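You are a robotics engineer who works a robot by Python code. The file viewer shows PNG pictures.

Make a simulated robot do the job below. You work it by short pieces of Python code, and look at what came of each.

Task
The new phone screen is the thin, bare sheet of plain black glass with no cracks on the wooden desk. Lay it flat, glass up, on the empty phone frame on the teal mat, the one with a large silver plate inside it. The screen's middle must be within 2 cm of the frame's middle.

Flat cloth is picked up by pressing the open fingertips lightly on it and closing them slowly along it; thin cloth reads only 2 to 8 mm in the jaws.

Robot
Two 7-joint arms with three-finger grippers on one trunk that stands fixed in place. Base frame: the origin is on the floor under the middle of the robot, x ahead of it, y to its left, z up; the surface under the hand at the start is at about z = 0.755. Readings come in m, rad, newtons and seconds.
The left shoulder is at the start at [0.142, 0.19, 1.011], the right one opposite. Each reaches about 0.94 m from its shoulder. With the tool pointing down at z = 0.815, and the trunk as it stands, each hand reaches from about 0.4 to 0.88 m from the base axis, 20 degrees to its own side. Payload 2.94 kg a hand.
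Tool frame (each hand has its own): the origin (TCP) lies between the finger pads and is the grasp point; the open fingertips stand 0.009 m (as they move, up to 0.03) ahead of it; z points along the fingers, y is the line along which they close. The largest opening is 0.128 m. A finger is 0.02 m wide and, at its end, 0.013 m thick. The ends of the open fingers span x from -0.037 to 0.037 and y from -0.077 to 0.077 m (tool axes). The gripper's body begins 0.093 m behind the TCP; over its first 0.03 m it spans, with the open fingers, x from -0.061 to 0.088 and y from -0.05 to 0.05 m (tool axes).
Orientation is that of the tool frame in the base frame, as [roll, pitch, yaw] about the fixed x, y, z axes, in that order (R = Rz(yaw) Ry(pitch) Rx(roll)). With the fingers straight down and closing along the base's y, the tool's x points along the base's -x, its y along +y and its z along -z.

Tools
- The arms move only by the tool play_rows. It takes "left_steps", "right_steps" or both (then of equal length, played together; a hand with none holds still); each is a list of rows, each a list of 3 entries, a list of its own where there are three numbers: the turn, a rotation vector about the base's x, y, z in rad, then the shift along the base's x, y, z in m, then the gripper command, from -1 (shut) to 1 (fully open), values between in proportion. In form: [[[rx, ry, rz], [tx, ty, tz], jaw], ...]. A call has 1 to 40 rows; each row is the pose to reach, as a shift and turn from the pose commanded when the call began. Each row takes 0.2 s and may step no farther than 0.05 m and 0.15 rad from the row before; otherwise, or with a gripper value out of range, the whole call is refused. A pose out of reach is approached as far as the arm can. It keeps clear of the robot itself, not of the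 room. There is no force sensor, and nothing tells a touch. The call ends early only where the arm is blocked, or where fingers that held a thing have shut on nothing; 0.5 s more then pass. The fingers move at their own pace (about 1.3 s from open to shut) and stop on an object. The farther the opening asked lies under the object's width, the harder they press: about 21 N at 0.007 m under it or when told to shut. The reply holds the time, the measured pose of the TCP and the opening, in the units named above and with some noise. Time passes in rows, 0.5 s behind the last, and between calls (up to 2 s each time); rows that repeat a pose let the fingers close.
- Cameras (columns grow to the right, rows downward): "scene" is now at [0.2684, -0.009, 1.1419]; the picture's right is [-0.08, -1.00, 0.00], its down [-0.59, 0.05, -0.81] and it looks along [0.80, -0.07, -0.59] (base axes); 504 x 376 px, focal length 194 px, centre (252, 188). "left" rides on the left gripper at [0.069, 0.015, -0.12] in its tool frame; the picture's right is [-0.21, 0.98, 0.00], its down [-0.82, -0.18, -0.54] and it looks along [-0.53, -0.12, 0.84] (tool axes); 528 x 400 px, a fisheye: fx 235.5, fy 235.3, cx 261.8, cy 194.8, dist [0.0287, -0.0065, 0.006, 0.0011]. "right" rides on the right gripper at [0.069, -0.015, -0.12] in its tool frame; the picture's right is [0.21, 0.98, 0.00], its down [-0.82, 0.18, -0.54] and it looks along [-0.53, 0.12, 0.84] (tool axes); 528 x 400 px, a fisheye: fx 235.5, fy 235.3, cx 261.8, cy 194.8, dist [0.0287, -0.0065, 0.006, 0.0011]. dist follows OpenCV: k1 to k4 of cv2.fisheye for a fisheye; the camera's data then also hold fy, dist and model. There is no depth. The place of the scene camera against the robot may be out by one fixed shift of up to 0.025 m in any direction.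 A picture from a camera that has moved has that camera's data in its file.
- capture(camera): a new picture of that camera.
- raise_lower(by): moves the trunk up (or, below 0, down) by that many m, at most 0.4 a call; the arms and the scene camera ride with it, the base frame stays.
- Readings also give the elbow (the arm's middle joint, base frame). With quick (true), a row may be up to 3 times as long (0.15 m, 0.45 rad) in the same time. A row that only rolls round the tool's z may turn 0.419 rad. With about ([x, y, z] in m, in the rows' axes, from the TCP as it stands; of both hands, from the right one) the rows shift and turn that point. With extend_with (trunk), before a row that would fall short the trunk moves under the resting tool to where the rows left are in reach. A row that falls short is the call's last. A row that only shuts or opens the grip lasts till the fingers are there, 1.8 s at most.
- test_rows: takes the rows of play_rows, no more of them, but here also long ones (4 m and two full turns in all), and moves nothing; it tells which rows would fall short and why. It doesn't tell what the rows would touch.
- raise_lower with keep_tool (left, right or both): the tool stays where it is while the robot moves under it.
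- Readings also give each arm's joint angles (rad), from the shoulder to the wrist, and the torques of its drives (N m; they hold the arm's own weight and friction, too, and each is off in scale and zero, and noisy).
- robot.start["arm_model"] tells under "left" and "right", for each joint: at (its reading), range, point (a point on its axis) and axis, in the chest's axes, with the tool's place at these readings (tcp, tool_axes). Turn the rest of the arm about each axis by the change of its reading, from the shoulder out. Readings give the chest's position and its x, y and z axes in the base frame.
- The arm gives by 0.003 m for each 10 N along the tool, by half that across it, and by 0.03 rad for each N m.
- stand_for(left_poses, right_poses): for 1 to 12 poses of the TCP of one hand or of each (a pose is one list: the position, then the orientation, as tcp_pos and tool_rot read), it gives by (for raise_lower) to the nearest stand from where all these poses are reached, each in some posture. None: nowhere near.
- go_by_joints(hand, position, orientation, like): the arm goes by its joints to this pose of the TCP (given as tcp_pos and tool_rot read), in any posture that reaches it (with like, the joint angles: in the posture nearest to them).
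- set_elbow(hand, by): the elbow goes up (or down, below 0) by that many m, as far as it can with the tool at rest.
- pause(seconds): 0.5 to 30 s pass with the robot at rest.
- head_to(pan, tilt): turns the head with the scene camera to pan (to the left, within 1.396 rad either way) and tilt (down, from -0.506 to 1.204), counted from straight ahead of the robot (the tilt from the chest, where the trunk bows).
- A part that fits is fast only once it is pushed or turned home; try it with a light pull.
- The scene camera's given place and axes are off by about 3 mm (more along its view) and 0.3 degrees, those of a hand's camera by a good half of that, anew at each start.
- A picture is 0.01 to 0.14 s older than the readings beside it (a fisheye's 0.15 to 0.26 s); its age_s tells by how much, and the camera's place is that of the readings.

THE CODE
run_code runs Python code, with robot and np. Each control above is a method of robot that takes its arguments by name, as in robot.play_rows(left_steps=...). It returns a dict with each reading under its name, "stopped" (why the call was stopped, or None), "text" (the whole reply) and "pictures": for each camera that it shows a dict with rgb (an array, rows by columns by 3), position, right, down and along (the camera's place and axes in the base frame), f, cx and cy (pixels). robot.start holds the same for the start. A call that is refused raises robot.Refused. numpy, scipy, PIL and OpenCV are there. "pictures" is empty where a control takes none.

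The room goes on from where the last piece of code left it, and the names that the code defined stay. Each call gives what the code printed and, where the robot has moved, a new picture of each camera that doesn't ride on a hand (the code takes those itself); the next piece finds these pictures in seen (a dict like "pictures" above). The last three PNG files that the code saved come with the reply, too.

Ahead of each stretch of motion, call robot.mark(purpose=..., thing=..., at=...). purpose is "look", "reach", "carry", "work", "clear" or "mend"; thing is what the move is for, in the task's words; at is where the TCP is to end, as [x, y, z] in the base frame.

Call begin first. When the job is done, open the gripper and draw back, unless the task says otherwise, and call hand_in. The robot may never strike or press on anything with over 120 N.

Request:
begin()

```text
The code runs in /workdir/runs/start0.
clock: 0.0
left_tcp_pos: [0.5312, 0.1868, 0.9628]
left_tool_rot: [-3.141, 0.001, 3.141]
left_finger_gap: 0.1282
left_joint angles: [1.977, 1.36, -0.684, 1.993, 1.862, -2.011, 1.185]
left_joint torques: [16.34, 7.78, 8.83, -1.92, -0.06, -0.11, 0.11]
left_elbow: [0.3892, 0.4535, 1.0528]
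right_tcp_pos: [0.5581, -0.2372, 0.994]
right_tool_rot: [-3.141, 0.001, -3.14]
right_finger_gap: 0.1278
right_joint angles: [2.101, 1.463, -0.813, 1.843, 1.873, -2.011, 0.976]
right_joint torques: [18.48, 5.89, 9.95, -2.68, -0.02, 0.25, -0.03]
right_elbow: [0.3667, -0.4701, 1.0811]
trunk travel left (down, up): [-0.214, 0.333]
chest position: [0.0924, 0.0001, 1.0145]
chest axes: [[0.7783, 0.0001, -0.6279], [-0.0002, 1.0, 0.0], [0.6279, 0.0001, 0.7783]]
head pan, tilt: [-0.084, 0.632]
at 0 s; pictures: scene
```

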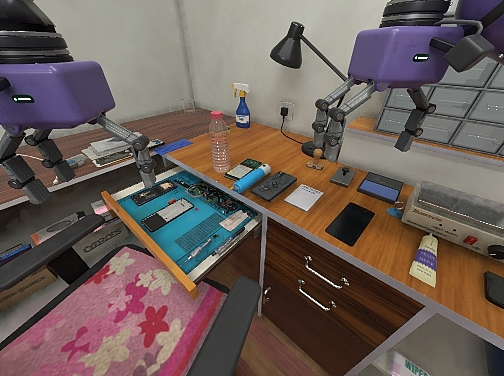

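```python
from PIL import Image
import cv2
print(robot.start.keys())
print(robot.start['arm_model'])
def save(p,name,s=2,box=None):
    im=Image.fromarray(p['rgb'])
    if box: im=im.crop(box)
    im=im.resize((int(im.width*s),int(im.height*s)),Image.LANCZOS); im.save(name)
sc=robot.capture(camera='scene')['pictures']['scene']
print({k:v for k,v in sc.items() if k!='rgb'})
L=robot.capture(camera='left')['pictures']['left']
R=robot.capture(camera='right')['pictures']['right']
print({k:v for k,v in L.items() if k!='rgb'})
print({k:v for k,v in R.items() if k!='rgb'})
save(sc,'sc.png',3);save(L,'l.png');save(R,'r.png')
```

```text
dict_keys(['stopped', 'text', 'clock', 'left_tcp_pos', 'left_tool_rot', 'left_finger_gap', 'left_joint angles', 'left_joint torques', 'left_elbow', 'right_tcp_pos', 'right_tool_rot', 'right_finger_gap', 'right_joint angles', 'right_joint torques', 'right_elbow', 'trunk travel left (down, up)', 'chest position', 'chest axes', 'head pan, tilt', 'pictures', 'arm_model'])
{'left': {'at': [1.97763, 1.35909, -0.68487, 1.99352, 1.86157, -2.0101, 1.18543], 'range': [[-1.15192, 2.96706], [-0.40143, 2.56563], [-2.56563, 2.56563], [0.03491, 2.51327], [-2.86234, 2.86234], [-2.00713, 2.00713], [-3.00197, 3.00197]], 'point': [[0.02, 0.1256, 0.0], [0.0398, 0.1897, 0.0287], [0.0889, 0.2744, 0.0771], [0.2098, 0.4542, 0.2148], [0.2249, 0.3788, 0.2962], [0.2245, 0.1872, 0.4207], [0.259, 0.1872, 0.3779]], 'axis': [[0.0, -0.9553, -0.2955], [-0.3957, -0.2714, 0.8774], [-0.4497, -0.7757, -0.4428], [0.8705, -0.2696, -0.4118], [0.002, 0.8386, -0.5447], [-0.7211, -0.3762, -0.5818], [-0.6279, -0.0001, 0.7783]], 'slides': [False, False, False, False, False, False, False], 'tcp': [0.3739, 0.1872, 0.2355], 'tool_axes': [[-0.7783, -0.0002, -0.6279], [-0.0002, 1.0, -0.0001], [0.6279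, 0.0001, -0.7783]]}, 'right': {'at': [2.10173, 1.46328, -0.81367, 1.84237, 1.87274, -2.0101, 0.97512], 'range': [[-1.15192, 2.96706], [-0.40143, 2.56563], [-2.56563, 2.56563], [0.03491, 2.51327], [-2.86234, 2.86234], [-2.00713, 2.00713], [-3.00197, 3.00197]], 'point': [[0.02, -0.1256, 0.0], [0.0386, -0.189, 0.031], [0.0759, -0.2783, 0.0816], [0.1701, -0.4695, 0.2247], [0.1961, -0.4089, 0.3153], [0.2252, -0.2377, 0.4637], [0.2598, -0.2377, 0.421]], 'axis': [[0.0, -0.9553, 0.2955], [0.5064, -0.2548, -0.8238], [0.3418, -0.8178, 0.463], [-0.9118, -0.1692, 0.3742], [0.1277, 0.7493, 0.6498], [0.6438, -0.561, 0.5204], [0.6286, -0.0001, -0.7778]], 'slides': [False, False, False, False, False, False, False], 'tcp': [0.3748, -0.2378, 0.2786], 'tool_axes': [[-0.7778, -0.0001, -0.6286], [0.0, 1.0, -0.0002], [0.6286, -0.0001, -0.7778]]}}
{'position': array([ 0.2684, -0.009 ,  1.1419]), 'right': array([-0.0836, -0.9965,  0.    ]), 'down': array([-0.5883,  0.0494, -0.8072]), 'along': array([ 0.8043, -0.0675, -0.5903]), 'f': 194.4, 'cx': 252.0, 'cy': 188.0, 'age_s': 0.035}
{'position': array([0.4629, 0.2023, 1.0816]), 'right': array([ 0.2141,  0.9768, -0.    ]), 'down': array([ 0.8206, -0.1798,  0.5425]), 'along': array([ 0.5299, -0.1162, -0.8401]), 'f': 235.5, 'cx': 261.8, 'cy': 194.8, 'fy': 235.3, 'dist': array([ 0.0287, -0.0065,  0.006 ,  0.0011]), 'model': 'fisheye', 'age_s': 0.19}
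{'position': array([ 0.4896, -0.253 ,  1.1148]), 'right': array([-0.2145,  0.9767, -0.002 ]), 'down': array([0.8211, 0.1814, 0.5413]), 'along': array([ 0.529 ,  0.1145, -0.8408]), 'f': 235.5, 'cx': 261.8, 'cy': 194.8, 'fy': 235.3, 'dist': array([ 0.0287, -0.0065,  0.006 ,  0.0011]), 'model': 'fisheye', 'age_s': 0.228}
at 0 s; pictures: sc.png, l.png, r.png
```

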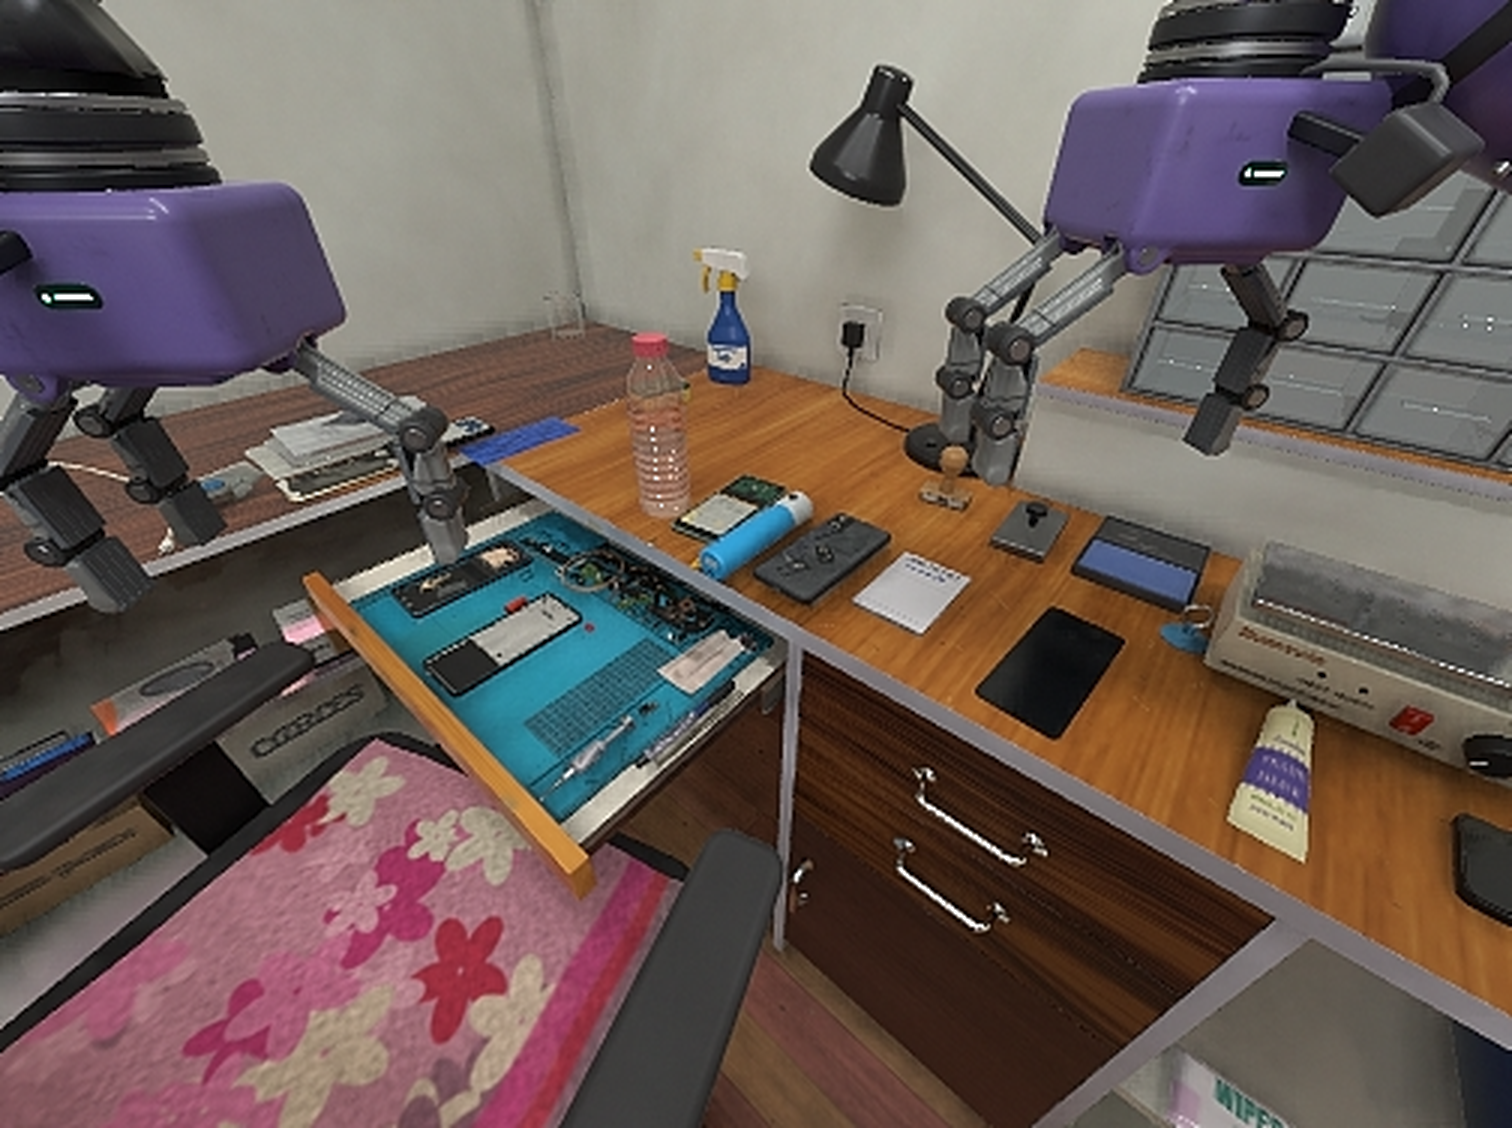

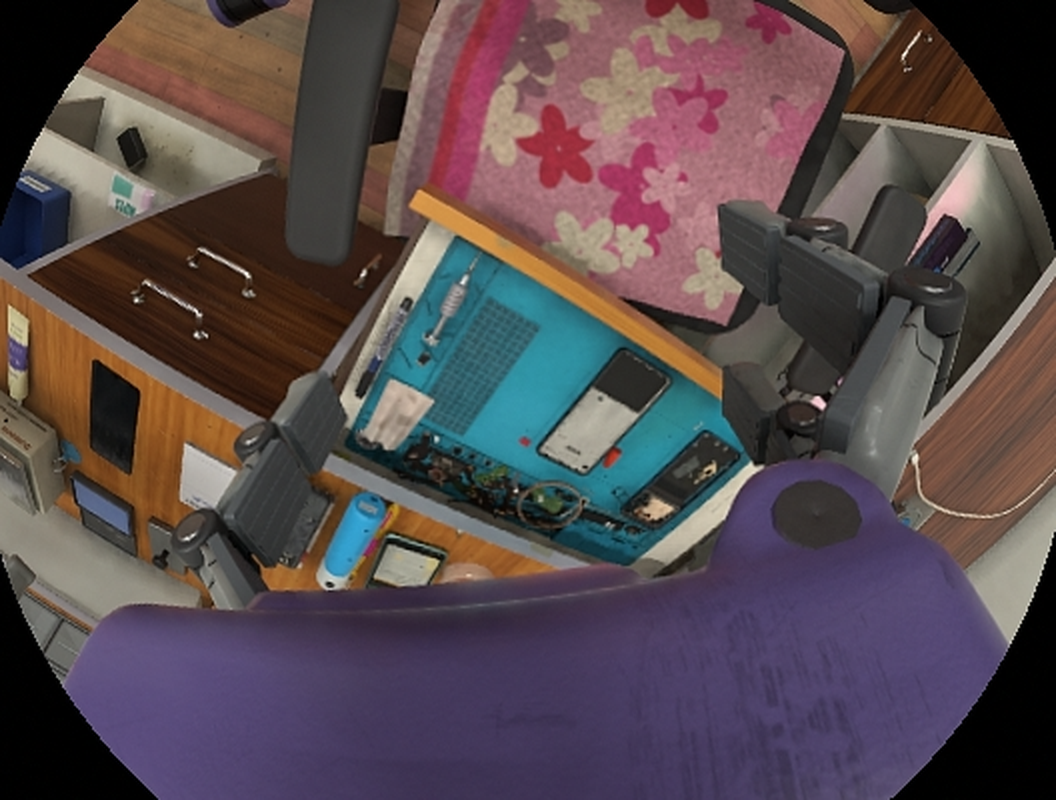

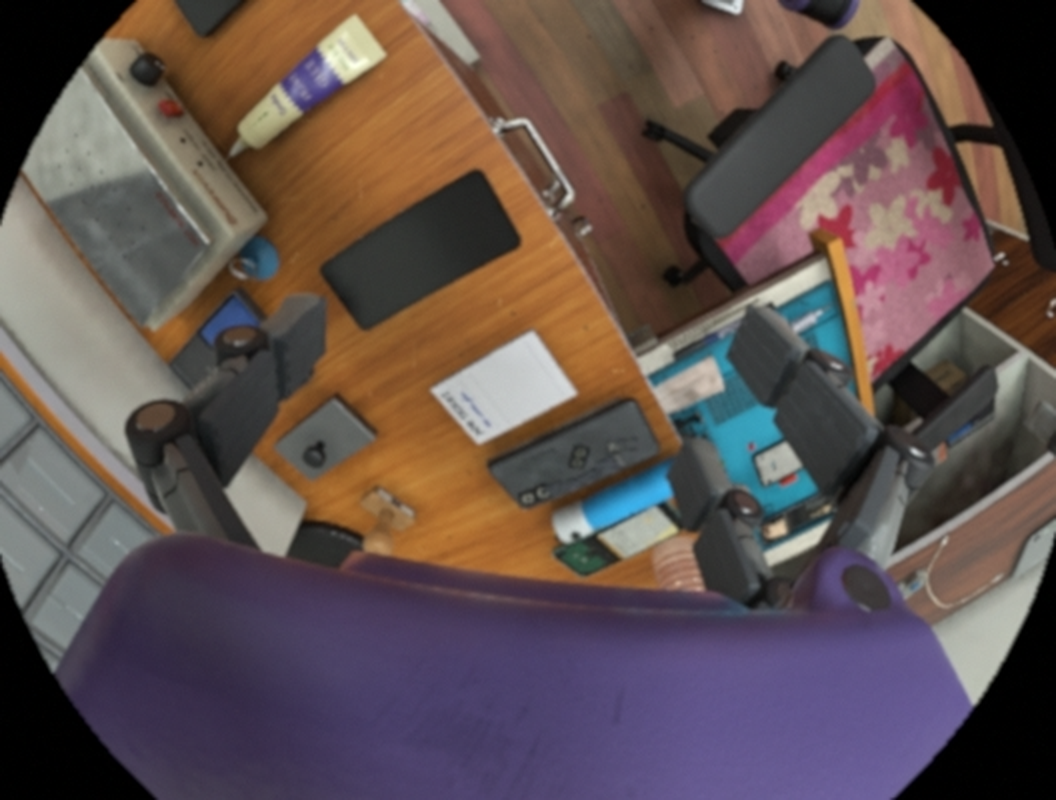

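```python
def avg(cam,n=8):
    ps=[robot.capture(camera=cam)['pictures'][cam] for _ in range(n)]
    p=dict(ps[0]); p['rgb']=np.mean([q['rgb'].astype(float) for q in ps],0).round().astype(np.uint8)
    for k in ['position','right','down','along']:
        p[k]=np.mean([q[k] for q in ps],0)
    return p
sc0=avg('scene');L0=avg('left');R0=avg('right')
def ray(p,u,v):
    x=(u-p['cx'])/p['f']; y=(v-p['cy'])/p.get('fy',p['f'])
    if p.get('model')=='fisheye':
        td=np.hypot(x,y); k=p['dist']; t=td
        for i in range(30):
            t=td/(1+k[0]*t**2+k[1]*t**4+k[2]*t**6+k[3]*t**8)
        s=np.sin(t)/max(td,1e-9); d=np.array([x*s,y*s,np.cos(t)])
    else: d=np.array([x,y,1.])
    w=d[0]*p['right']+d[1]*p['down']+d[2]*p['along']
    return w/np.linalg.norm(w)
def proj(p,P):
    d=np.asarray(P)-p['position']; x,y,z=d@p['right'],d@p['down'],d@p['along']
    if p.get('model')=='fisheye':
        r=np.hypot(x,y); t=np.arctan2(r,z); k=p['dist']
        td=t*(1+k[0]*t**2+k[1]*t**4+k[2]*t**6+k[3]*t**8)
        return np.array([p['cx']+p['f']*td*x/r,p['cy']+p['fy']*td*y/r])
    return np.array([p['cx']+p['f']*x/z,p['cy']+p['f']*y/z])
def onz(p,u,v,z):
    r=ray(p,u,v); return p['position']+r*(z-p['position'][2])/r[2]
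def tri(obs):
    A=np.zeros((3,3));b=np.zeros(3)
    for p,u,v in obs:
        r=ray(p,u,v);M=np.eye(3)-np.outer(r,r);A+=M;b+=M@p['position']
    X=np.linalg.solve(A,b)
    return X,[np.round(proj(p,X)-[u,v],1) for p,u,v in obs]
from PIL import ImageDraw
def zoom(p,name,box,s=8,grid=10,pts=None,gain=None):
    a=p['rgb']
    if gain: a=(255*(a/255.)**gain).astype(np.uint8)
    im=Image.fromarray(a).crop(box).resize(((box[2]-box[0])*s,(box[3]-box[1])*s),Image.BICUBIC)
    d=ImageDraw.Draw(im)
    for u in range((box[0]//grid+1)*grid,box[2],grid):
        x=(u-box[0]+.5)*s; d.line([(x,0),(x,8)],fill=(255,255,0)); d.text((x+2,8),str(u),fill=(255,255,0))
        for v in range((box[1]//grid+1)*grid,box[3],grid):
            y=(v-box[1]+.5)*s; d.ellipse([x-1,y-1,x+1,y+1],fill=(255,255,0))
    for v in range((box[1]//grid+1)*grid,box[3],grid):
        y=(v-box[1]+.5)*s; d.line([(0,y),(8,y)],fill=(255,255,0)); d.text((10,y-5),str(v),fill=(255,255,0))
    if pts is not None:
        for u,v in pts:
            x=(u-box[0]+.5)*s;y=(v-box[1]+.5)*s
            d.line([(x-6,y),(x+6,y)],fill=(255,0,0));d.line([(x,y-6),(x,y+6)],fill=(255,0,0))
    im.save(name)
zoom(sc0,'a.png',(310,190,420,260),10)
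zoom(R0,'b.png',(140,60,310,180),7)
zoom(L0,'c.png',(10,160,110,260),10)
```

```text
at 0 s; pictures: a.png, b.png, c.png
```

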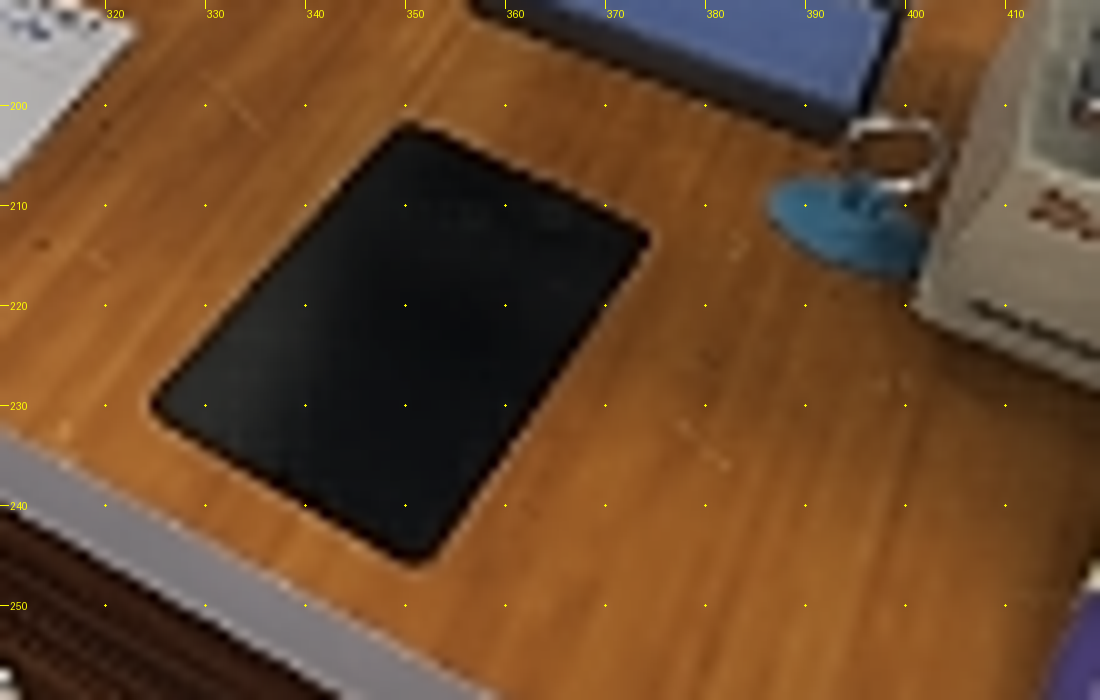

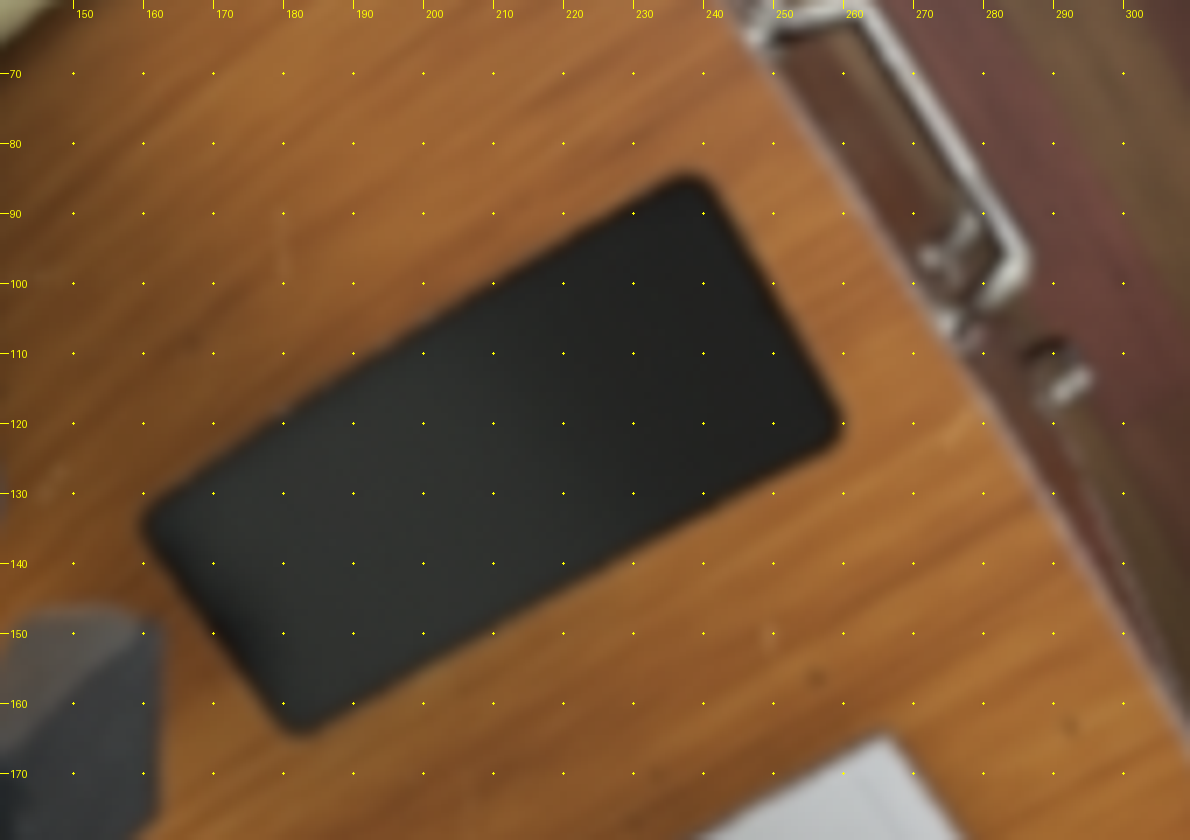

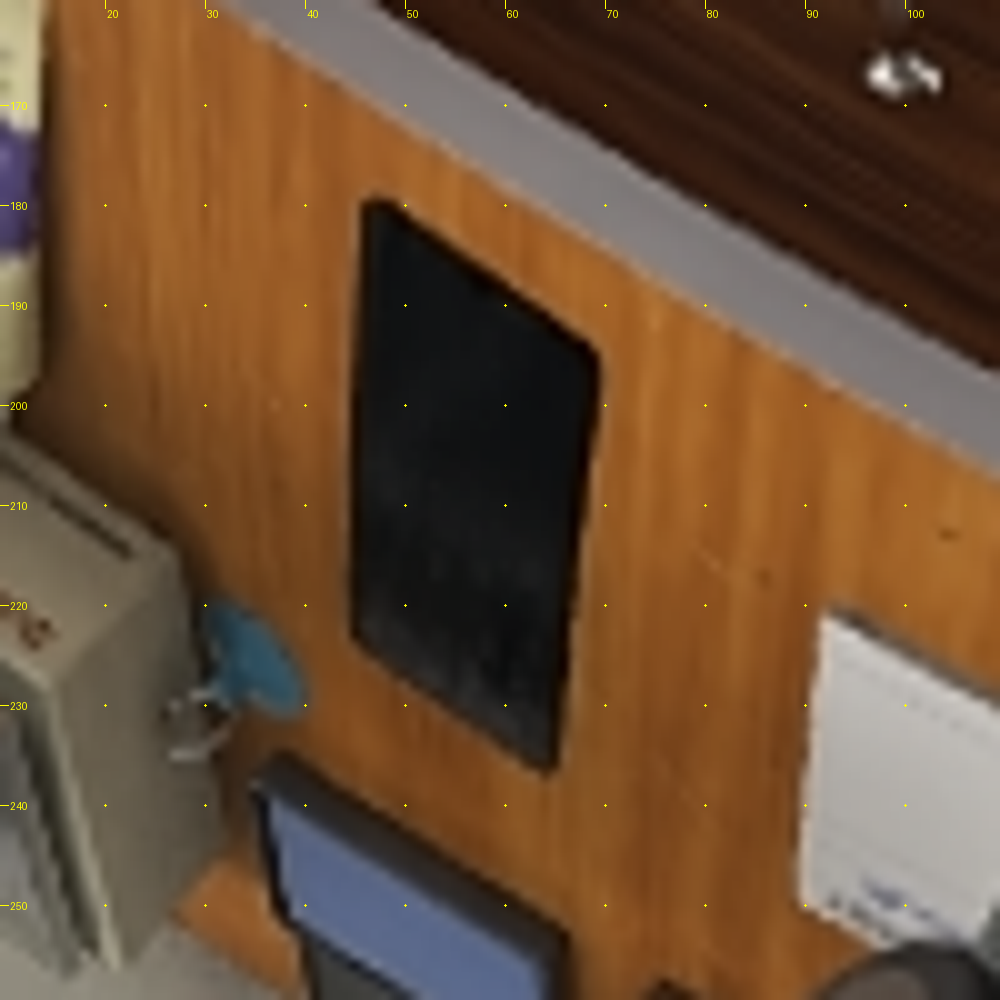

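```python
# corners: A near-edge right(-), B near-edge left, C far left, D far right
S={'A':[(351.5,247.5),(238.7,82.3),(45.7,178)],
   'B':[(323.5,230.2),(261.5,122),(69.8,194.5)],
   'C':[(350,200.8),(181.3,166.5),(65,238.3)],
   'D':[(375.5,212.8),(158,133.5),(44.5,223.5)]}
for k,(a,b,c) in S.items():
    X,e=tri([(R0,*b),(L0,*c)]);X2,e2=tri([(sc0,*a),(R0,*b),(L0,*c)])
    print(k,X.round(4),e,X2.round(4),e2, onz(R0,*b,0.757).round(4),onz(sc0,*a,0.757).round(4))
zoom(sc0,'a.png',(100,160,240,260),8)
zoom(L0,'b.png',(240,150,390,280),8)
zoom(R0,'c.png',(320,150,440,290),7)
```

```text
A [ 0.5295 -0.2794  0.7572] [array([ 0.1, -0.6]), array([0.2, 0.4])] [ 0.5312 -0.2739  0.7588] [array([3.8, 0.9]), array([3.5, 1.3]), array([1.4, 0.9])] [ 0.5305 -0.2794  0.757 ] [ 0.5357 -0.2675  0.757 ]
B [ 0.5832 -0.2335  0.7558] [array([ 0.1, -0.7]), array([0.2, 0.5])] [ 0.585  -0.2274  0.7593] [array([3.5, 1.7]), array([3.7, 1.7]), array([1.3, 1.6])] [ 0.5841 -0.2334  0.757 ] [ 0.5931 -0.2218  0.757 ]
C [ 0.6872 -0.3534  0.7589] [array([-0. ,  0.3]), array([-0.1, -0.2])] [ 0.6874 -0.347   0.7634] [array([2.6, 1.3]), array([2.7, 2.2]), array([0.4, 0.8])] [ 0.6876 -0.3539  0.757 ] [ 0.7011 -0.3479  0.757 ]
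D [ 0.6333 -0.3986  0.7581] [array([-0. ,  0.2]), array([-0. , -0.2])] [ 0.6337 -0.3927  0.7623] [array([2.3, 1.1]), array([2.3, 1.8]), array([0.2, 0.8])] [ 0.6334 -0.3991  0.757 ] [ 0.6438 -0.3944  0.757 ]
at 0 s; pictures: a.png, b.png, c.png
```

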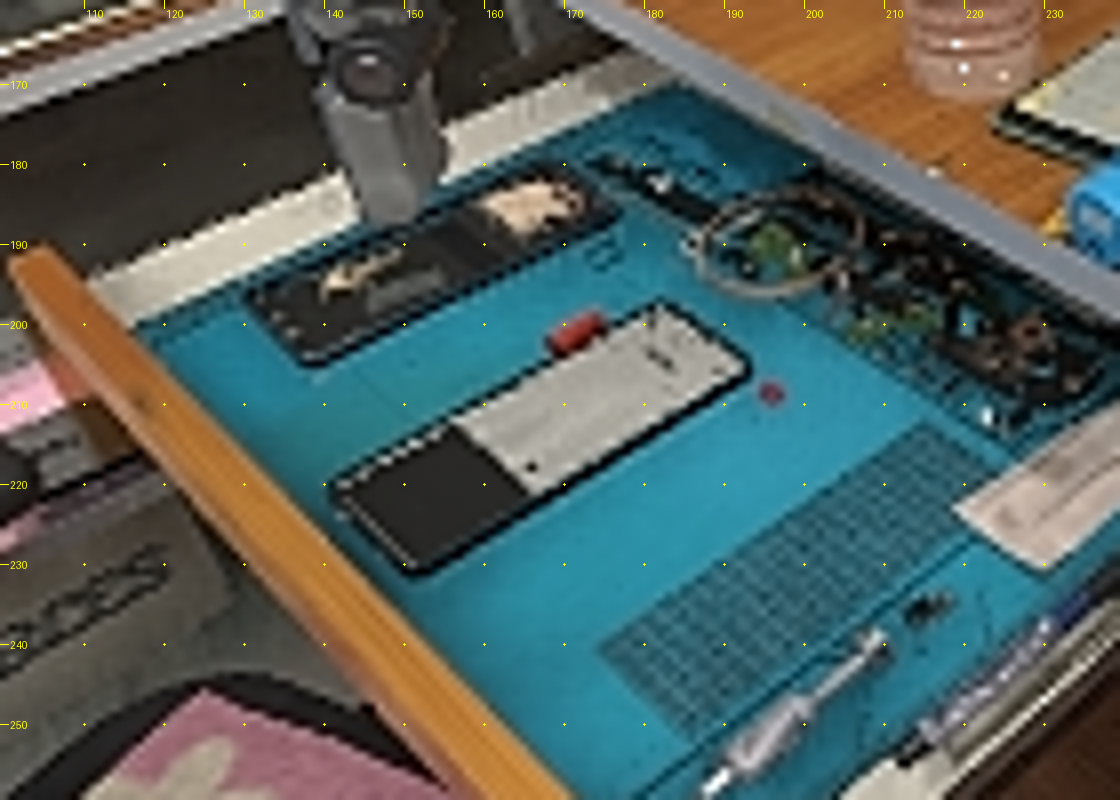

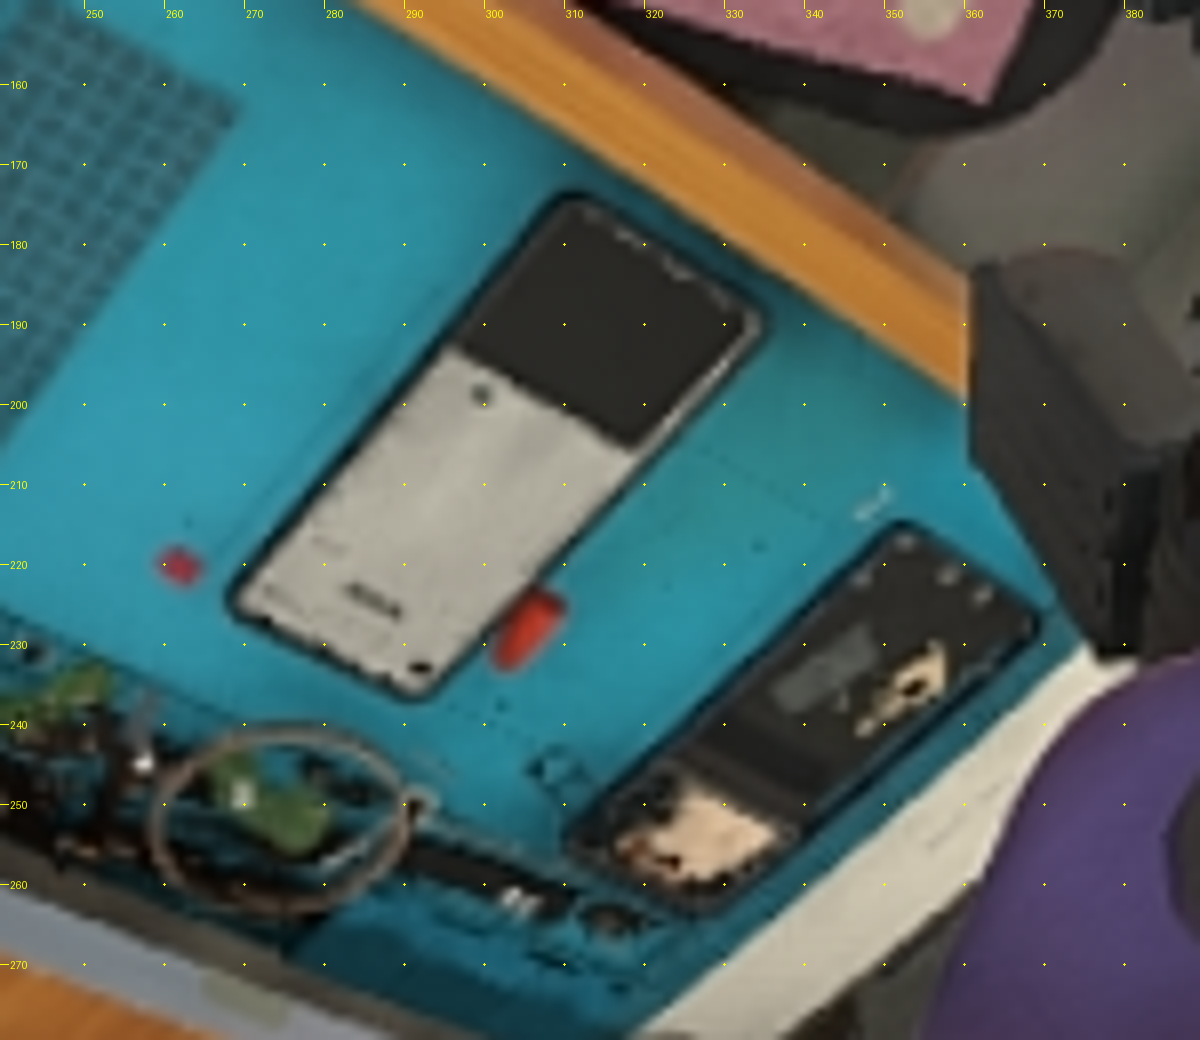

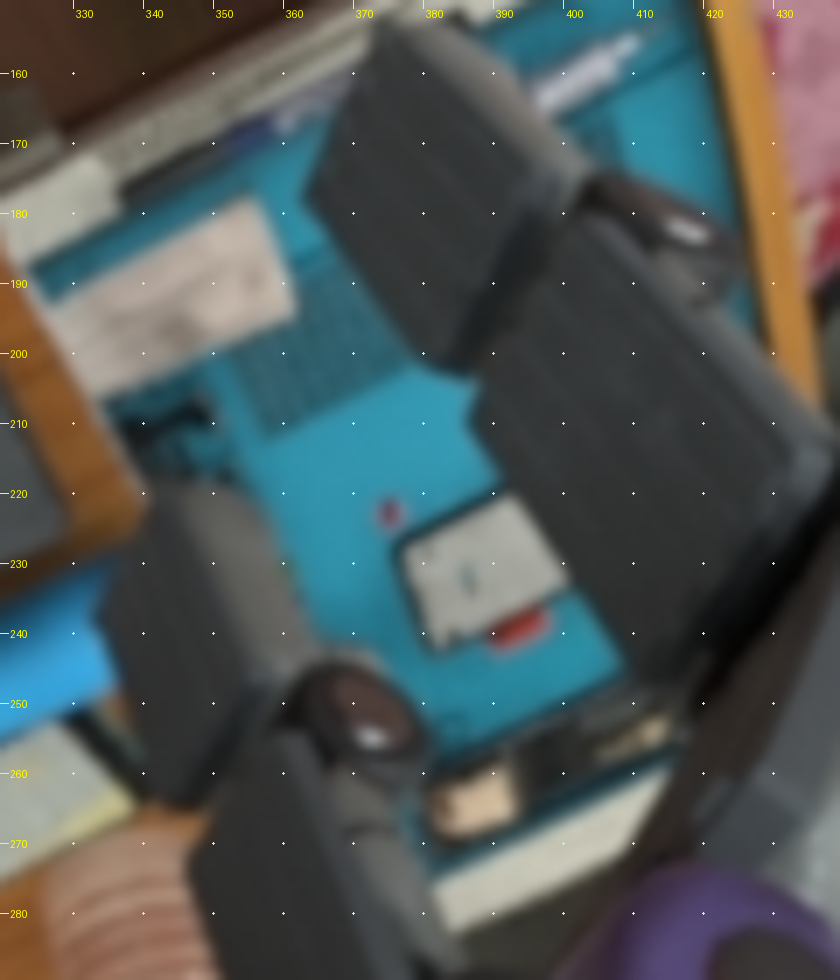

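```python
from scipy.optimize import least_squares
pts=[ [ (sc0,*a),(R0,*b),(L0,*c)] for a,b,c in S.values()]
pts+= [[(sc0,195.8,208.6),(R0,375.2,222.9),(L0,261.9,220.2)], # red dot
       [(sc0,181.8,204),(R0,386.6,232.4),(L0,286.2,224.6)],  # label
       [(sc0,171.5,201),(R0,393.7,239.3),(L0,305.3,228.2)],
       [(sc0,215.3,212.3),(R0,358,212.5),(L0,238,212)][:2],
       [(sc0,165.9,217.8),(L0,299.6,198.8)],
]
pts.pop(7)
def sh(p,d):
    q=dict(p);q['position']=p['position']+d;return q
def res(d):
    r=[]
    for o in pts:
        o=[(sh(p,d) if p is sc0 else p,u,v) for p,u,v in o]
        X,_=tri(o)
        for p,u,v in o: r+=list(proj(p,X)-[u,v])
    return r
s=least_squares(res,np.zeros(3));print(s.x,np.round(s.fun,1))
dsc=s.x; sc1=sh(sc0,dsc)
for o in pts:
    print(tri([(sc1 if p is sc0 else p,u,v) for p,u,v in o])[0].round(4))
F={'A':[(151,232),(310,171.5)],'B':[(139.5,220.8),(337,188.5)],'C':[(182.3,196.3),(291.5,238.8)],'D':[(194,205),(266.5,225.7)]}
for k,(a,b) in F.items(): print(k,tri([(sc1,*a),(L0,*b)]))
def topview(p,z,x0,x1,y0,y1,res=0.0005):
    xs=np.arange(x1,x0,-res);ys=np.arange(y1,y0,-res)
    X,Y=np.meshgrid(xs,ys,indexing='ij')
    d=np.stack([X,Y,np.full_like(X,z)],-1)-p['position']
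    x,y,zz=d@p['right'],d@p['down'],d@p['along']
    if p.get('model')=='fisheye':
        r=np.hypot(x,y); t=np.arctan2(r,zz); k=p['dist']
        td=t*(1+k[0]*t**2+k[1]*t**4+k[2]*t**6+k[3]*t**8)
        u=p['cx']+p['f']*td*x/r;v=p['cy']+p['fy']*td*y/r
    else: u=p['cx']+p['f']*x/zz;v=p['cy']+p['f']*y/zz
    return cv2.remap(p['rgb'],u.astype(np.float32),v.astype(np.float32),cv2.INTER_CUBIC)
def savetop(p,name,z,x0,x1,y0,y1,res=0.0005,g=0.05):
    im=Image.fromarray(topview(p,z,x0,x1,y0,y1,res));d=ImageDraw.Draw(im)
    for x in np.arange(np.ceil(x0/g)*g,x1,g):
        for y in np.arange(np.ceil(y0/g)*g,y1,g):
            u=(y1-y)/res;v=(x1-x)/res
            d.ellipse([u-1.5,v-1.5,u+1.5,v+1.5],fill=(255,255,0));d.text((u+2,v),'%.2f,%.2f'%(x,y),fill=(255,255,0))
    im.save(name)
savetop(sc1,'a.png',0.756,0.35,1.0,-0.6,0.45,0.0008,0.1)
savetop(L0,'b.png',0.68,0.45,0.95,-0.15,0.45,0.0005)
```

```text
[ 0.00031234 -0.01789874 -0.01344058] [ 0.5 -0.6  0.4 -0.9  0.6 -0.1  0.1 -0.   0.2 -0.7  0.3  0.4 -0.  -0.4
 -0.1 -0.   0.1 -0.5 -0.2 -0.5 -0.3 -0.2  0.1 -0.5  0.1  0.3  0.2  0.1
  0.   0.4  0.1  0.6  0.2  0.1 -0.1  0.8 -0.1  0.5  0.1  0.2 -0.2  0.7
 -0.3  0.4 -0.3  0.6]
[ 0.5292 -0.2792  0.7556]
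[ 0.5832 -0.2333  0.7557]
[ 0.6872 -0.354   0.7578]
[ 0.6333 -0.3998  0.7566]
[0.7983 0.1291 0.6598]
[0.821  0.1817 0.6643]
[0.8435 0.2245 0.6628]
[0.7545 0.221  0.665 ]
A (array([0.69331527, 0.24976192, 0.66645555]), [array([-0.6,  0.7]), array([-0.5,  1.1])])
B (array([0.74654276, 0.30383216, 0.66521341]), [array([-0.5,  0.6]), array([-0.5,  1. ])])
C (array([0.86306141, 0.18790639, 0.66885533]), [array([-0.1,  0.2]), array([-0.1,  0.2])])
D (array([0.81080529, 0.13685646, 0.66678098]), [array([-0.1,  0.2]), array([-0.1,  0.4])])
at 0 s; pictures: a.png, b.png
```

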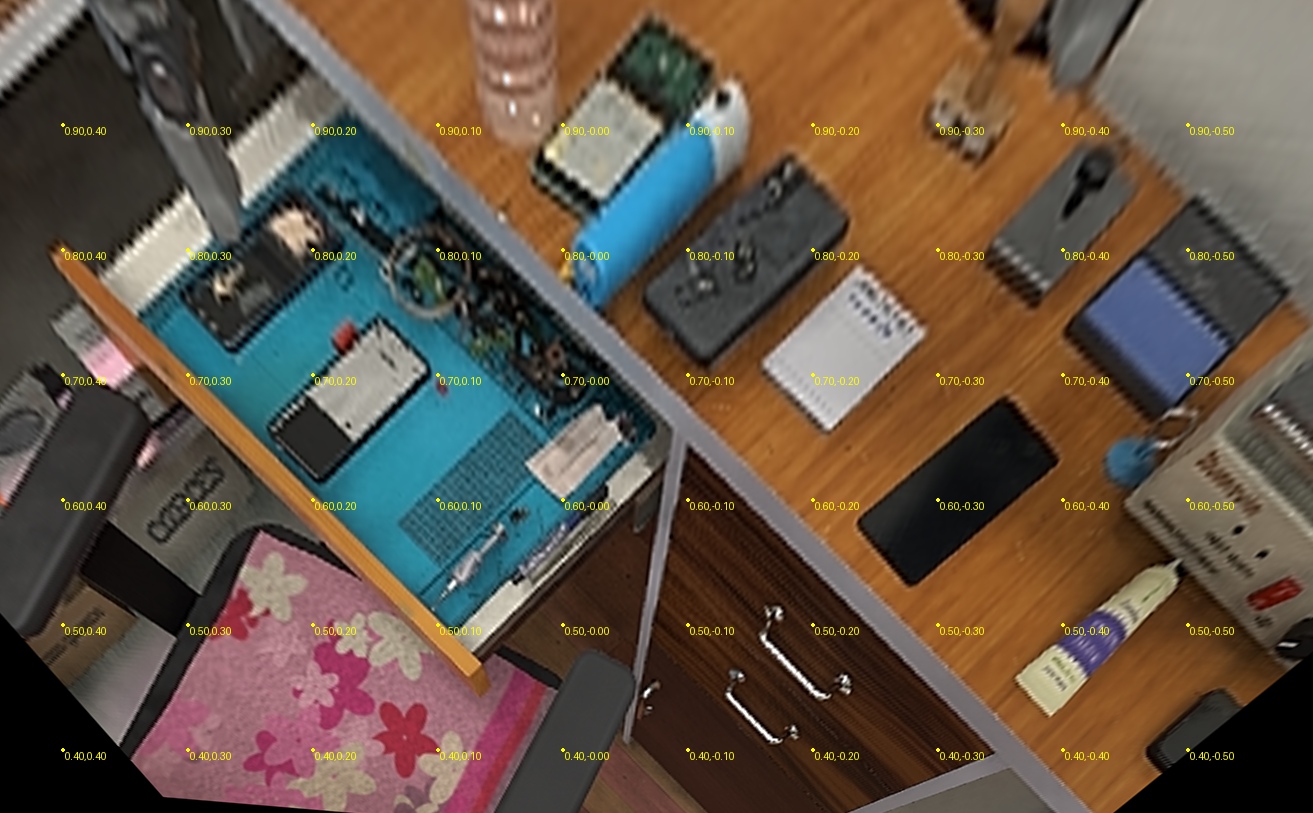

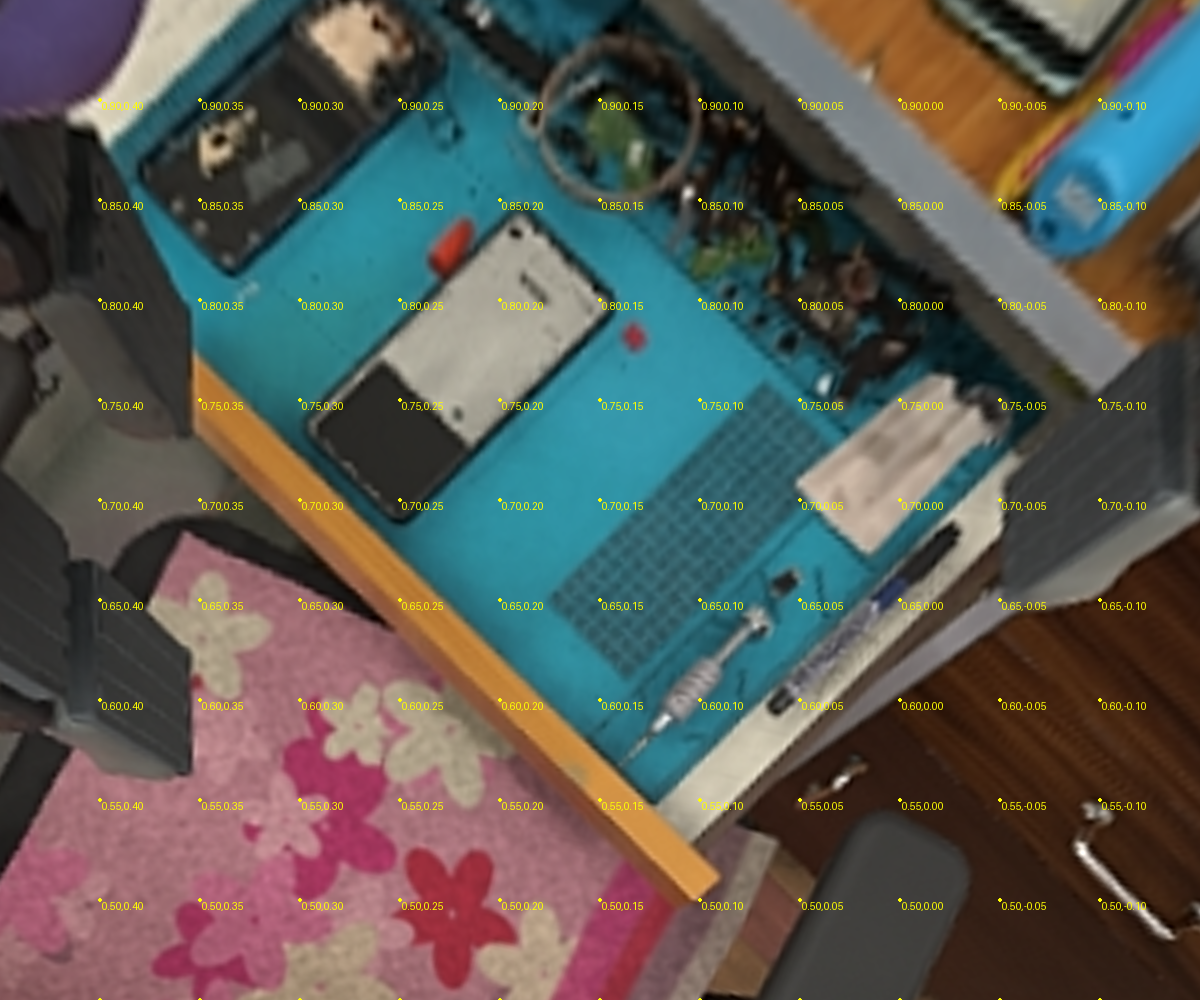

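```python
from scipy.spatial.transform import Rotation as Rot
def pose(p,dyaw): return list(p)+[np.pi,0,np.pi+np.radians(dyaw)]
P=[pose([0.6085,-0.316,0.78],-49),pose([0.6085,-0.316,0.86],-49),pose([0.778,0.22,0.69],-44),pose([0.778,0.22,0.80],-44)]
for kw in ['left_poses','right_poses']:
    for PP in (P,P[:2],P[2:]):
        try: print(kw,robot.stand_for(**{kw:PP})['text'])
        except Exception as e: print(e)
st=robot.start
for h in ['left','right']:
    p0=np.array(st[h+'_tcp_pos'])
    rows=[[[0,0,np.radians(a)],list(np.array(p)-p0),0.5] for p,a in [([0.6085,-0.316,0.86],-49),([0.6085,-0.316,0.78],-49),([0.6085,-0.316,0.86],-49),([0.778,0.22,0.80],-44),([0.778,0.22,0.69],-44)]]
    try: print(h,robot.test_rows(**{h+'_steps':rows})['text'])
    except Exception as e: print(e)
```

```text
left_poses by: None
left_poses by: None
left_poses by: 0.0
right_poses by: None
right_poses by: 0.0
right_poses by: None
left left hand would fall short: row 1, 2, 3, 4 (row 1: the arm would meet the robot's body; short by 0.39 m and 0.646 rad; another posture of the arm reaches the last pose; with extend_with the robot looks for a place from which the rows are in reach)
right right hand would fall short: row 4, 5 (row 4: the arm would meet the robot's body; short by 0.166 m and 0.017 rad; no clear posture reaches the last pose from here; it does with the tool turned by [0.384, -0.367, 0.0] rad about the base axes; with extend_with the robot looks for a place from which the rows are in reach)
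at 0 s; pictures: scene
```

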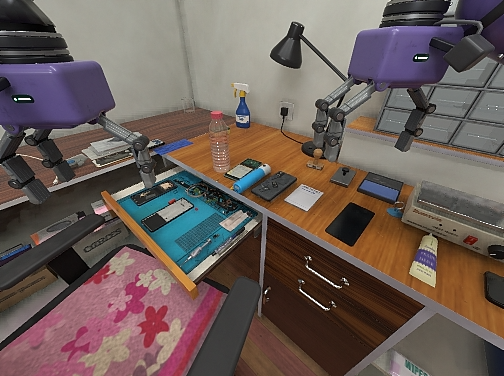

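```python
AM=robot.start['arm_model']
CP=np.array(st['chest position']);CA=np.array(st['chest axes']).T  # columns = axes
def fk(h,q,cp=None,ca=None,allp=False):
    cp=CP if cp is None else cp; ca=CA if ca is None else ca
    m=AM[h];Rm=np.eye(3);t=np.zeros(3);ps=[]
    for i in range(7):
        a=np.array(m['axis'][i]);a=a/np.linalg.norm(a);p=np.array(m['point'][i])
        ps.append(cp+ca@(Rm@p+t))
        Ri=cv2.Rodrigues(a*(q[i]-m['at'][i]))[0]
        t=t+Rm@(p-Ri@p);Rm=Rm@Ri
    P=cp+ca@(Rm@np.array(m['tcp'])+t);RR=ca@Rm@np.array(m['tool_axes']).T
    return (P,RR,ps) if allp else (P,RR)
for h in ['left','right']:
    print(fk(h,st[h+'_joint angles'],allp=True))
def Rdown(dyaw): return Rot.from_euler('xyz',[np.pi,0,np.pi+np.radians(dyaw)]).as_matrix()
def ik(h,P,RR,q0=None,n=1,cp=None,ca=None,reg=0):
    rg=np.array(AM[h]['range']);out=[]
    for i in range(n):
        q=np.clip(q0,rg[:,0]+1e-4,rg[:,1]-1e-4) if (q0 is not None and i==0) else np.random.uniform(rg[:,0],rg[:,1])
        qq=q.copy()
        def f(q):
            p,r=fk(h,q,cp,ca);return np.r_[p-P,0.3*Rot.from_matrix(r@RR.T).as_rotvec(),reg*(q-qq)]
        s=least_squares(f,q,bounds=(rg[:,0],rg[:,1]),max_nfev=60)
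        out.append((np.linalg.norm(s.fun[:6]),s.x))
    out.sort(key=lambda a:a[0]);return out
for h,P,ya in [('left',[0.6085,-0.316,0.78],-49),('left',[0.6085,-0.316,0.78],131),('right',[0.778,0.22,0.69],-44),('right',[0.778,0.22,0.69],136),('right',[0.6085,-0.316,0.78],-49),('left',[0.778,0.22,0.69],-44)]:
    o=ik(h,np.array(P),Rdown(ya),st[h+'_joint angles'],8)
    print(h,P,ya);
    for e,q in o[:3]: print('   ',round(e,4),q.round(2),fk(h,q,allp=True)[2][3].round(3))
```

```text
(array([0.53119532, 0.18792823, 0.96316898]), array([[-1.00000851e+00, -1.19423842e-03, -5.19785164e-04],
       [-1.11656114e-03,  9.99999348e-01,  3.45820922e-04],
       [ 5.19380518e-04,  3.09200588e-04, -1.00000910e+00]]), [array([0.10794088, 0.125702  , 1.001942  ]), array([0.1413558 , 0.18981054, 1.01183416]), array([0.20986208, 0.274586  , 1.01867832]), array([0.39020562, 0.45458763, 1.04995753]), array([0.45317901, 0.37930762, 1.10387328]), array([0.53132804, 0.18786976, 1.20111836]), array([0.5312767 , 0.18788324, 1.14614459])])
(array([ 0.55880762, -0.23761783,  0.99582837]), array([[-1.00006004e+00, -2.98378810e-04,  4.56159653e-05],
       [-2.13327832e-04,  9.99999673e-01, -7.54854197e-04],
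       [-4.54242309e-05, -7.95343934e-04, -1.00005978e+00]]), [array([ 0.10799112, -0.125498  ,  1.001942  ]), array([ 0.14194311, -0.18889705,  1.01437528]), array([ 0.20278454, -0.27818053,  1.03029885]), array([ 0.36604054, -0.46933866,  1.08243731]), array([ 0.44311313, -0.40866832,  1.13661547]), array([ 0.55879173, -0.23736205,  1.23382551]), array([ 0.55886489, -0.23739797,  1.1788667 ])])
left [0.6085, -0.316, 0.78] -49
    0.0 [ 2.49 -0.03 -1.73  0.61  2.02 -1.42  0.25] [ 0.434 -0.03   1.054]
    0.0 [ 2.34 -0.03 -1.29  0.61  1.53 -1.58  0.28] [ 0.44  -0.024  1.015]
    0.0 [ 2.59 -0.06 -2.05  0.61  2.37 -1.33  0.18] [ 0.422 -0.041  1.076]
left [0.6085, -0.316, 0.78] 131
    0.0 [ 2.27 -0.06 -1.08  0.61  1.3  -1.66 -2.87] [ 0.437 -0.026  0.997]
    0.0 [ 2.44 -0.02 -1.6   0.61 -1.27  1.47  0.27] [ 0.437 -0.026  1.043]
    0.0 [ 2.13 -0.21 -0.46  0.6   0.61 -1.83 -3.  ] [ 0.415 -0.047  0.956]
right [0.778, 0.22, 0.69] -44
    0.0458 [ 2.23 -0.01 -1.5   0.18  1.67 -1.34  1.43] [0.447 0.008 0.973]
    0.0458 [ 2.22 -0.01 -1.36  0.18  1.53 -1.36  1.43] [0.447 0.008 0.972]
    0.0458 [ 2.2  -0.02 -1.12  0.18  1.29 -1.38  1.43] [0.447 0.008 0.972]
right [0.778, 0.22, 0.69] 136
    0.0456 [ 2.23 -0.01 -1.55  0.18  1.73 -1.34 -1.71] [0.447 0.008 0.973]
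    0.0456 [ 2.22 -0.01 -1.42  0.18  1.59 -1.35 -1.71] [0.447 0.008 0.972]
    0.0457 [ 2.16 -0.05 -0.65  0.17  0.82 -1.42 -1.73] [0.447 0.008 0.972]
right [0.6085, -0.316, 0.78] -49
    0.0 [-0.25  2.4   0.6   1.66  2.1  -1.06  1.35] [ 0.331 -0.434  1.169]
    0.0 [ 1.38  1.4  -0.5   1.78 -1.67  1.77 -1.61] [ 0.331 -0.498  0.956]
    0.0 [-0.22  2.42  0.54  1.67  2.14 -1.03  1.33] [ 0.332 -0.428  1.175]
left [0.778, 0.22, 0.69] -44
    0.0 [ 1.71  0.82 -0.66  1.    1.07 -1.7  -0.36] [0.46  0.329 0.898]
    0.0 [ 1.88  0.95 -1.12  1.01  1.42 -1.51 -0.29] [0.466 0.347 0.954]
    0.0 [ 1.88  0.94 -1.11  1.01  1.42 -1.51 -0.29] [0.466 0.346 0.952]
at 0 s; pictures: none, as the robot has not moved
```

```python
pl=np.array(st['left_tcp_pos']);pr=np.array(st['right_tcp_pos'])
def T(l=None,r=None):
    kw={}
    def mk(rows,p0):
        return [[list(map(float,a)) if np.ndim(a) else [0,0,float(np.radians(a))],list(map(float,np.array(p)-p0)),0.5] for p,a in rows]
    if l: kw['left_steps']=mk(l,pl)
    if r: kw['right_steps']=mk(r,pr)
    try: return robot.test_rows(**kw)['text']
    except Exception as e: return 'EXC '+str(e)
ra=([0.35,-0.6,1.0],-45)
print(T(r=[ra]))
l=[(pl,0),([0.58,0.0,0.92],-20),([0.6,-0.1,0.9],-30),([0.6,-0.2,0.88],-40),([0.6,-0.25,0.88],-45),([0.6085,-0.316,0.86],-49),([0.6085,-0.316,0.78],-49)]
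print(T(l,[ra]*len(l)))
for y in [0,-0.1,-0.15,-0.2,-0.25,-0.3]:
    print(y,robot.stand_for(left_poses=[pose([0.6085,y,0.78],-49)])['text'], robot.stand_for(left_poses=[pose([0.6085,y,0.78],-49)],right_poses=[pose(*ra)])['text'])
for y in [0,0.05,0.1,0.15,0.2]:
    print(y,robot.stand_for(right_poses=[pose([0.778,y,0.69],-44)])['text'])
```

```text
every row is in reach
left hand would fall short: row 2, 3, 4, 5, 6, 7 (row 2: the arm would meet the robot's body; short by 0.059 m and 0.105 rad; no clear posture reaches the last pose from here; with extend_with the robot looks for a place from which the rows are in reach)
0 by: 0.0 by: 0.0
-0.1 by: 0.0 by: 0.0
-0.15 by: 0.1 by: 0.1
-0.2 by: 0.1 by: 0.1
-0.25 by: 0.1 by: 0.1
-0.3 by: None by: None
0 by: -0.1
0.05 by: -0.1
0.1 by: None
0.15 by: None
0.2 by: None
at 0 s; pictures: scene
```

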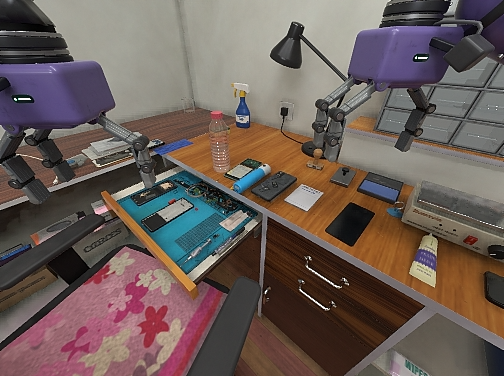

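```python
C=np.array([0.6083,-0.3165]);ang=np.radians(-49.2);ul=np.array([np.cos(ang),np.sin(ang)])
FC=np.array([0.778,0.2196]);fa=np.radians(-44.3);uf=np.array([np.cos(fa),np.sin(fa)])
import time
for off in [0,0.01,0.02,0.03,0.04,0.05]:
    for ya in [-49.2,130.8]:
        g=C-off*ul;f=FC-off*uf
        t=time.time()
        a=robot.stand_for(left_poses=[pose([*g,0.782],ya)])['text']
        b=robot.stand_for(left_poses=[pose([*g,0.782],ya),pose([*g,0.83],ya)])['text']
        c=robot.stand_for(left_poses=[pose([*g,0.782],ya),pose([*f,0.69],ya+5)])['text']
        print(off,ya,g.round(3),a,b,c,round(time.time()-t,1))
```

```text
0 -49.2 [ 0.608 -0.316] by: None by: None by: None 0.2
0 130.8 [ 0.608 -0.316] by: None by: None by: None 0.2
0.01 -49.2 [ 0.602 -0.309] by: None by: None by: None 0.2
0.01 130.8 [ 0.602 -0.309] by: None by: None by: None 0.2
0.02 -49.2 [ 0.595 -0.301] by: None by: None by: None 0.2
0.02 130.8 [ 0.595 -0.301] by: None by: None by: None 0.2
0.03 -49.2 [ 0.589 -0.294] by: None by: None by: None 0.2
0.03 130.8 [ 0.589 -0.294] by: None by: None by: None 0.2
0.04 -49.2 [ 0.582 -0.286] by: None by: None by: None 0.2
0.04 130.8 [ 0.582 -0.286] by: None by: None by: None 0.2
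0.05 -49.2 [ 0.576 -0.279] by: 0.1 by: 0.1 by: 0.1 0.2
0.05 130.8 [ 0.576 -0.279] by: 0.1 by: 0.1 by: 0.1 0.2
at 0 s; pictures: scene
```

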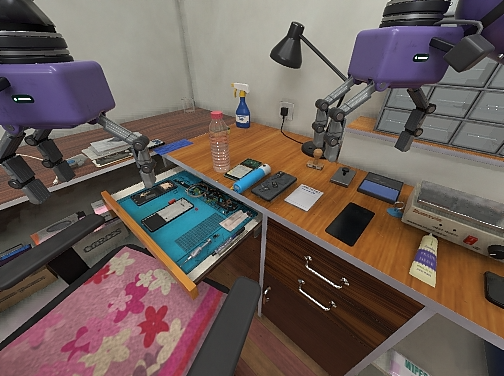

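```python
def sf(l=None,r=None):
    kw={}
    if l: kw['left_poses']=[list(map(float,p)) for p in l]
    if r: kw['right_poses']=[list(map(float,p)) for p in r]
    o=robot.stand_for(**kw); return o.get('by')
print(robot.stand_for(left_poses=[pose([0.6,0.2,0.8],0)]))
for off in np.arange(0.040,0.0505,0.002):
    g=C-off*ul
    print(round(off,3),[sf([pose([*g,z],-49.2)]) for z in (0.775,0.782,0.79,0.82,0.86,0.9)])
# high right-hand poses pointing up, to see the stand grid
for z in np.arange(1.7,2.35,0.03):
    print(round(z,2),sf(None,[[0.15,-0.35,z,0,0,0]]),end=' | ')
```

```text
{'stopped': None, 'text': 'by: 0.0', 'by': 0.0, 'pictures': {}}
0.04 [None, None, None, 0.1, 0.1, None]
0.042 [None, None, 0.1, 0.1, 0.1, None]
0.044 [0.1, 0.1, 0.1, 0.1, 0.1, None]
0.046 [0.1, 0.1, 0.1, 0.1, None, None]
0.048 [0.1, 0.1, 0.1, 0.1, None, None]
0.05 [0.1, 0.1, 0.1, 0.1, None, None]
1.7 0.0 | 1.73 0.0 | 1.76 0.0 | 1.79 0.0 | 1.82 0.1 | 1.85 0.1 | 1.88 0.1 | 1.91 0.2 | 1.94 0.2 | 1.97 0.2 | 2.0 0.3 | 2.03 0.3 | 2.06 0.2 | 2.09 None | 2.12 None | 2.15 None | 2.18 None | 2.21 0.3 | 2.24 None | 2.27 None | 2.3 None | 2.33 None |
at 0 s; pictures: scene
```

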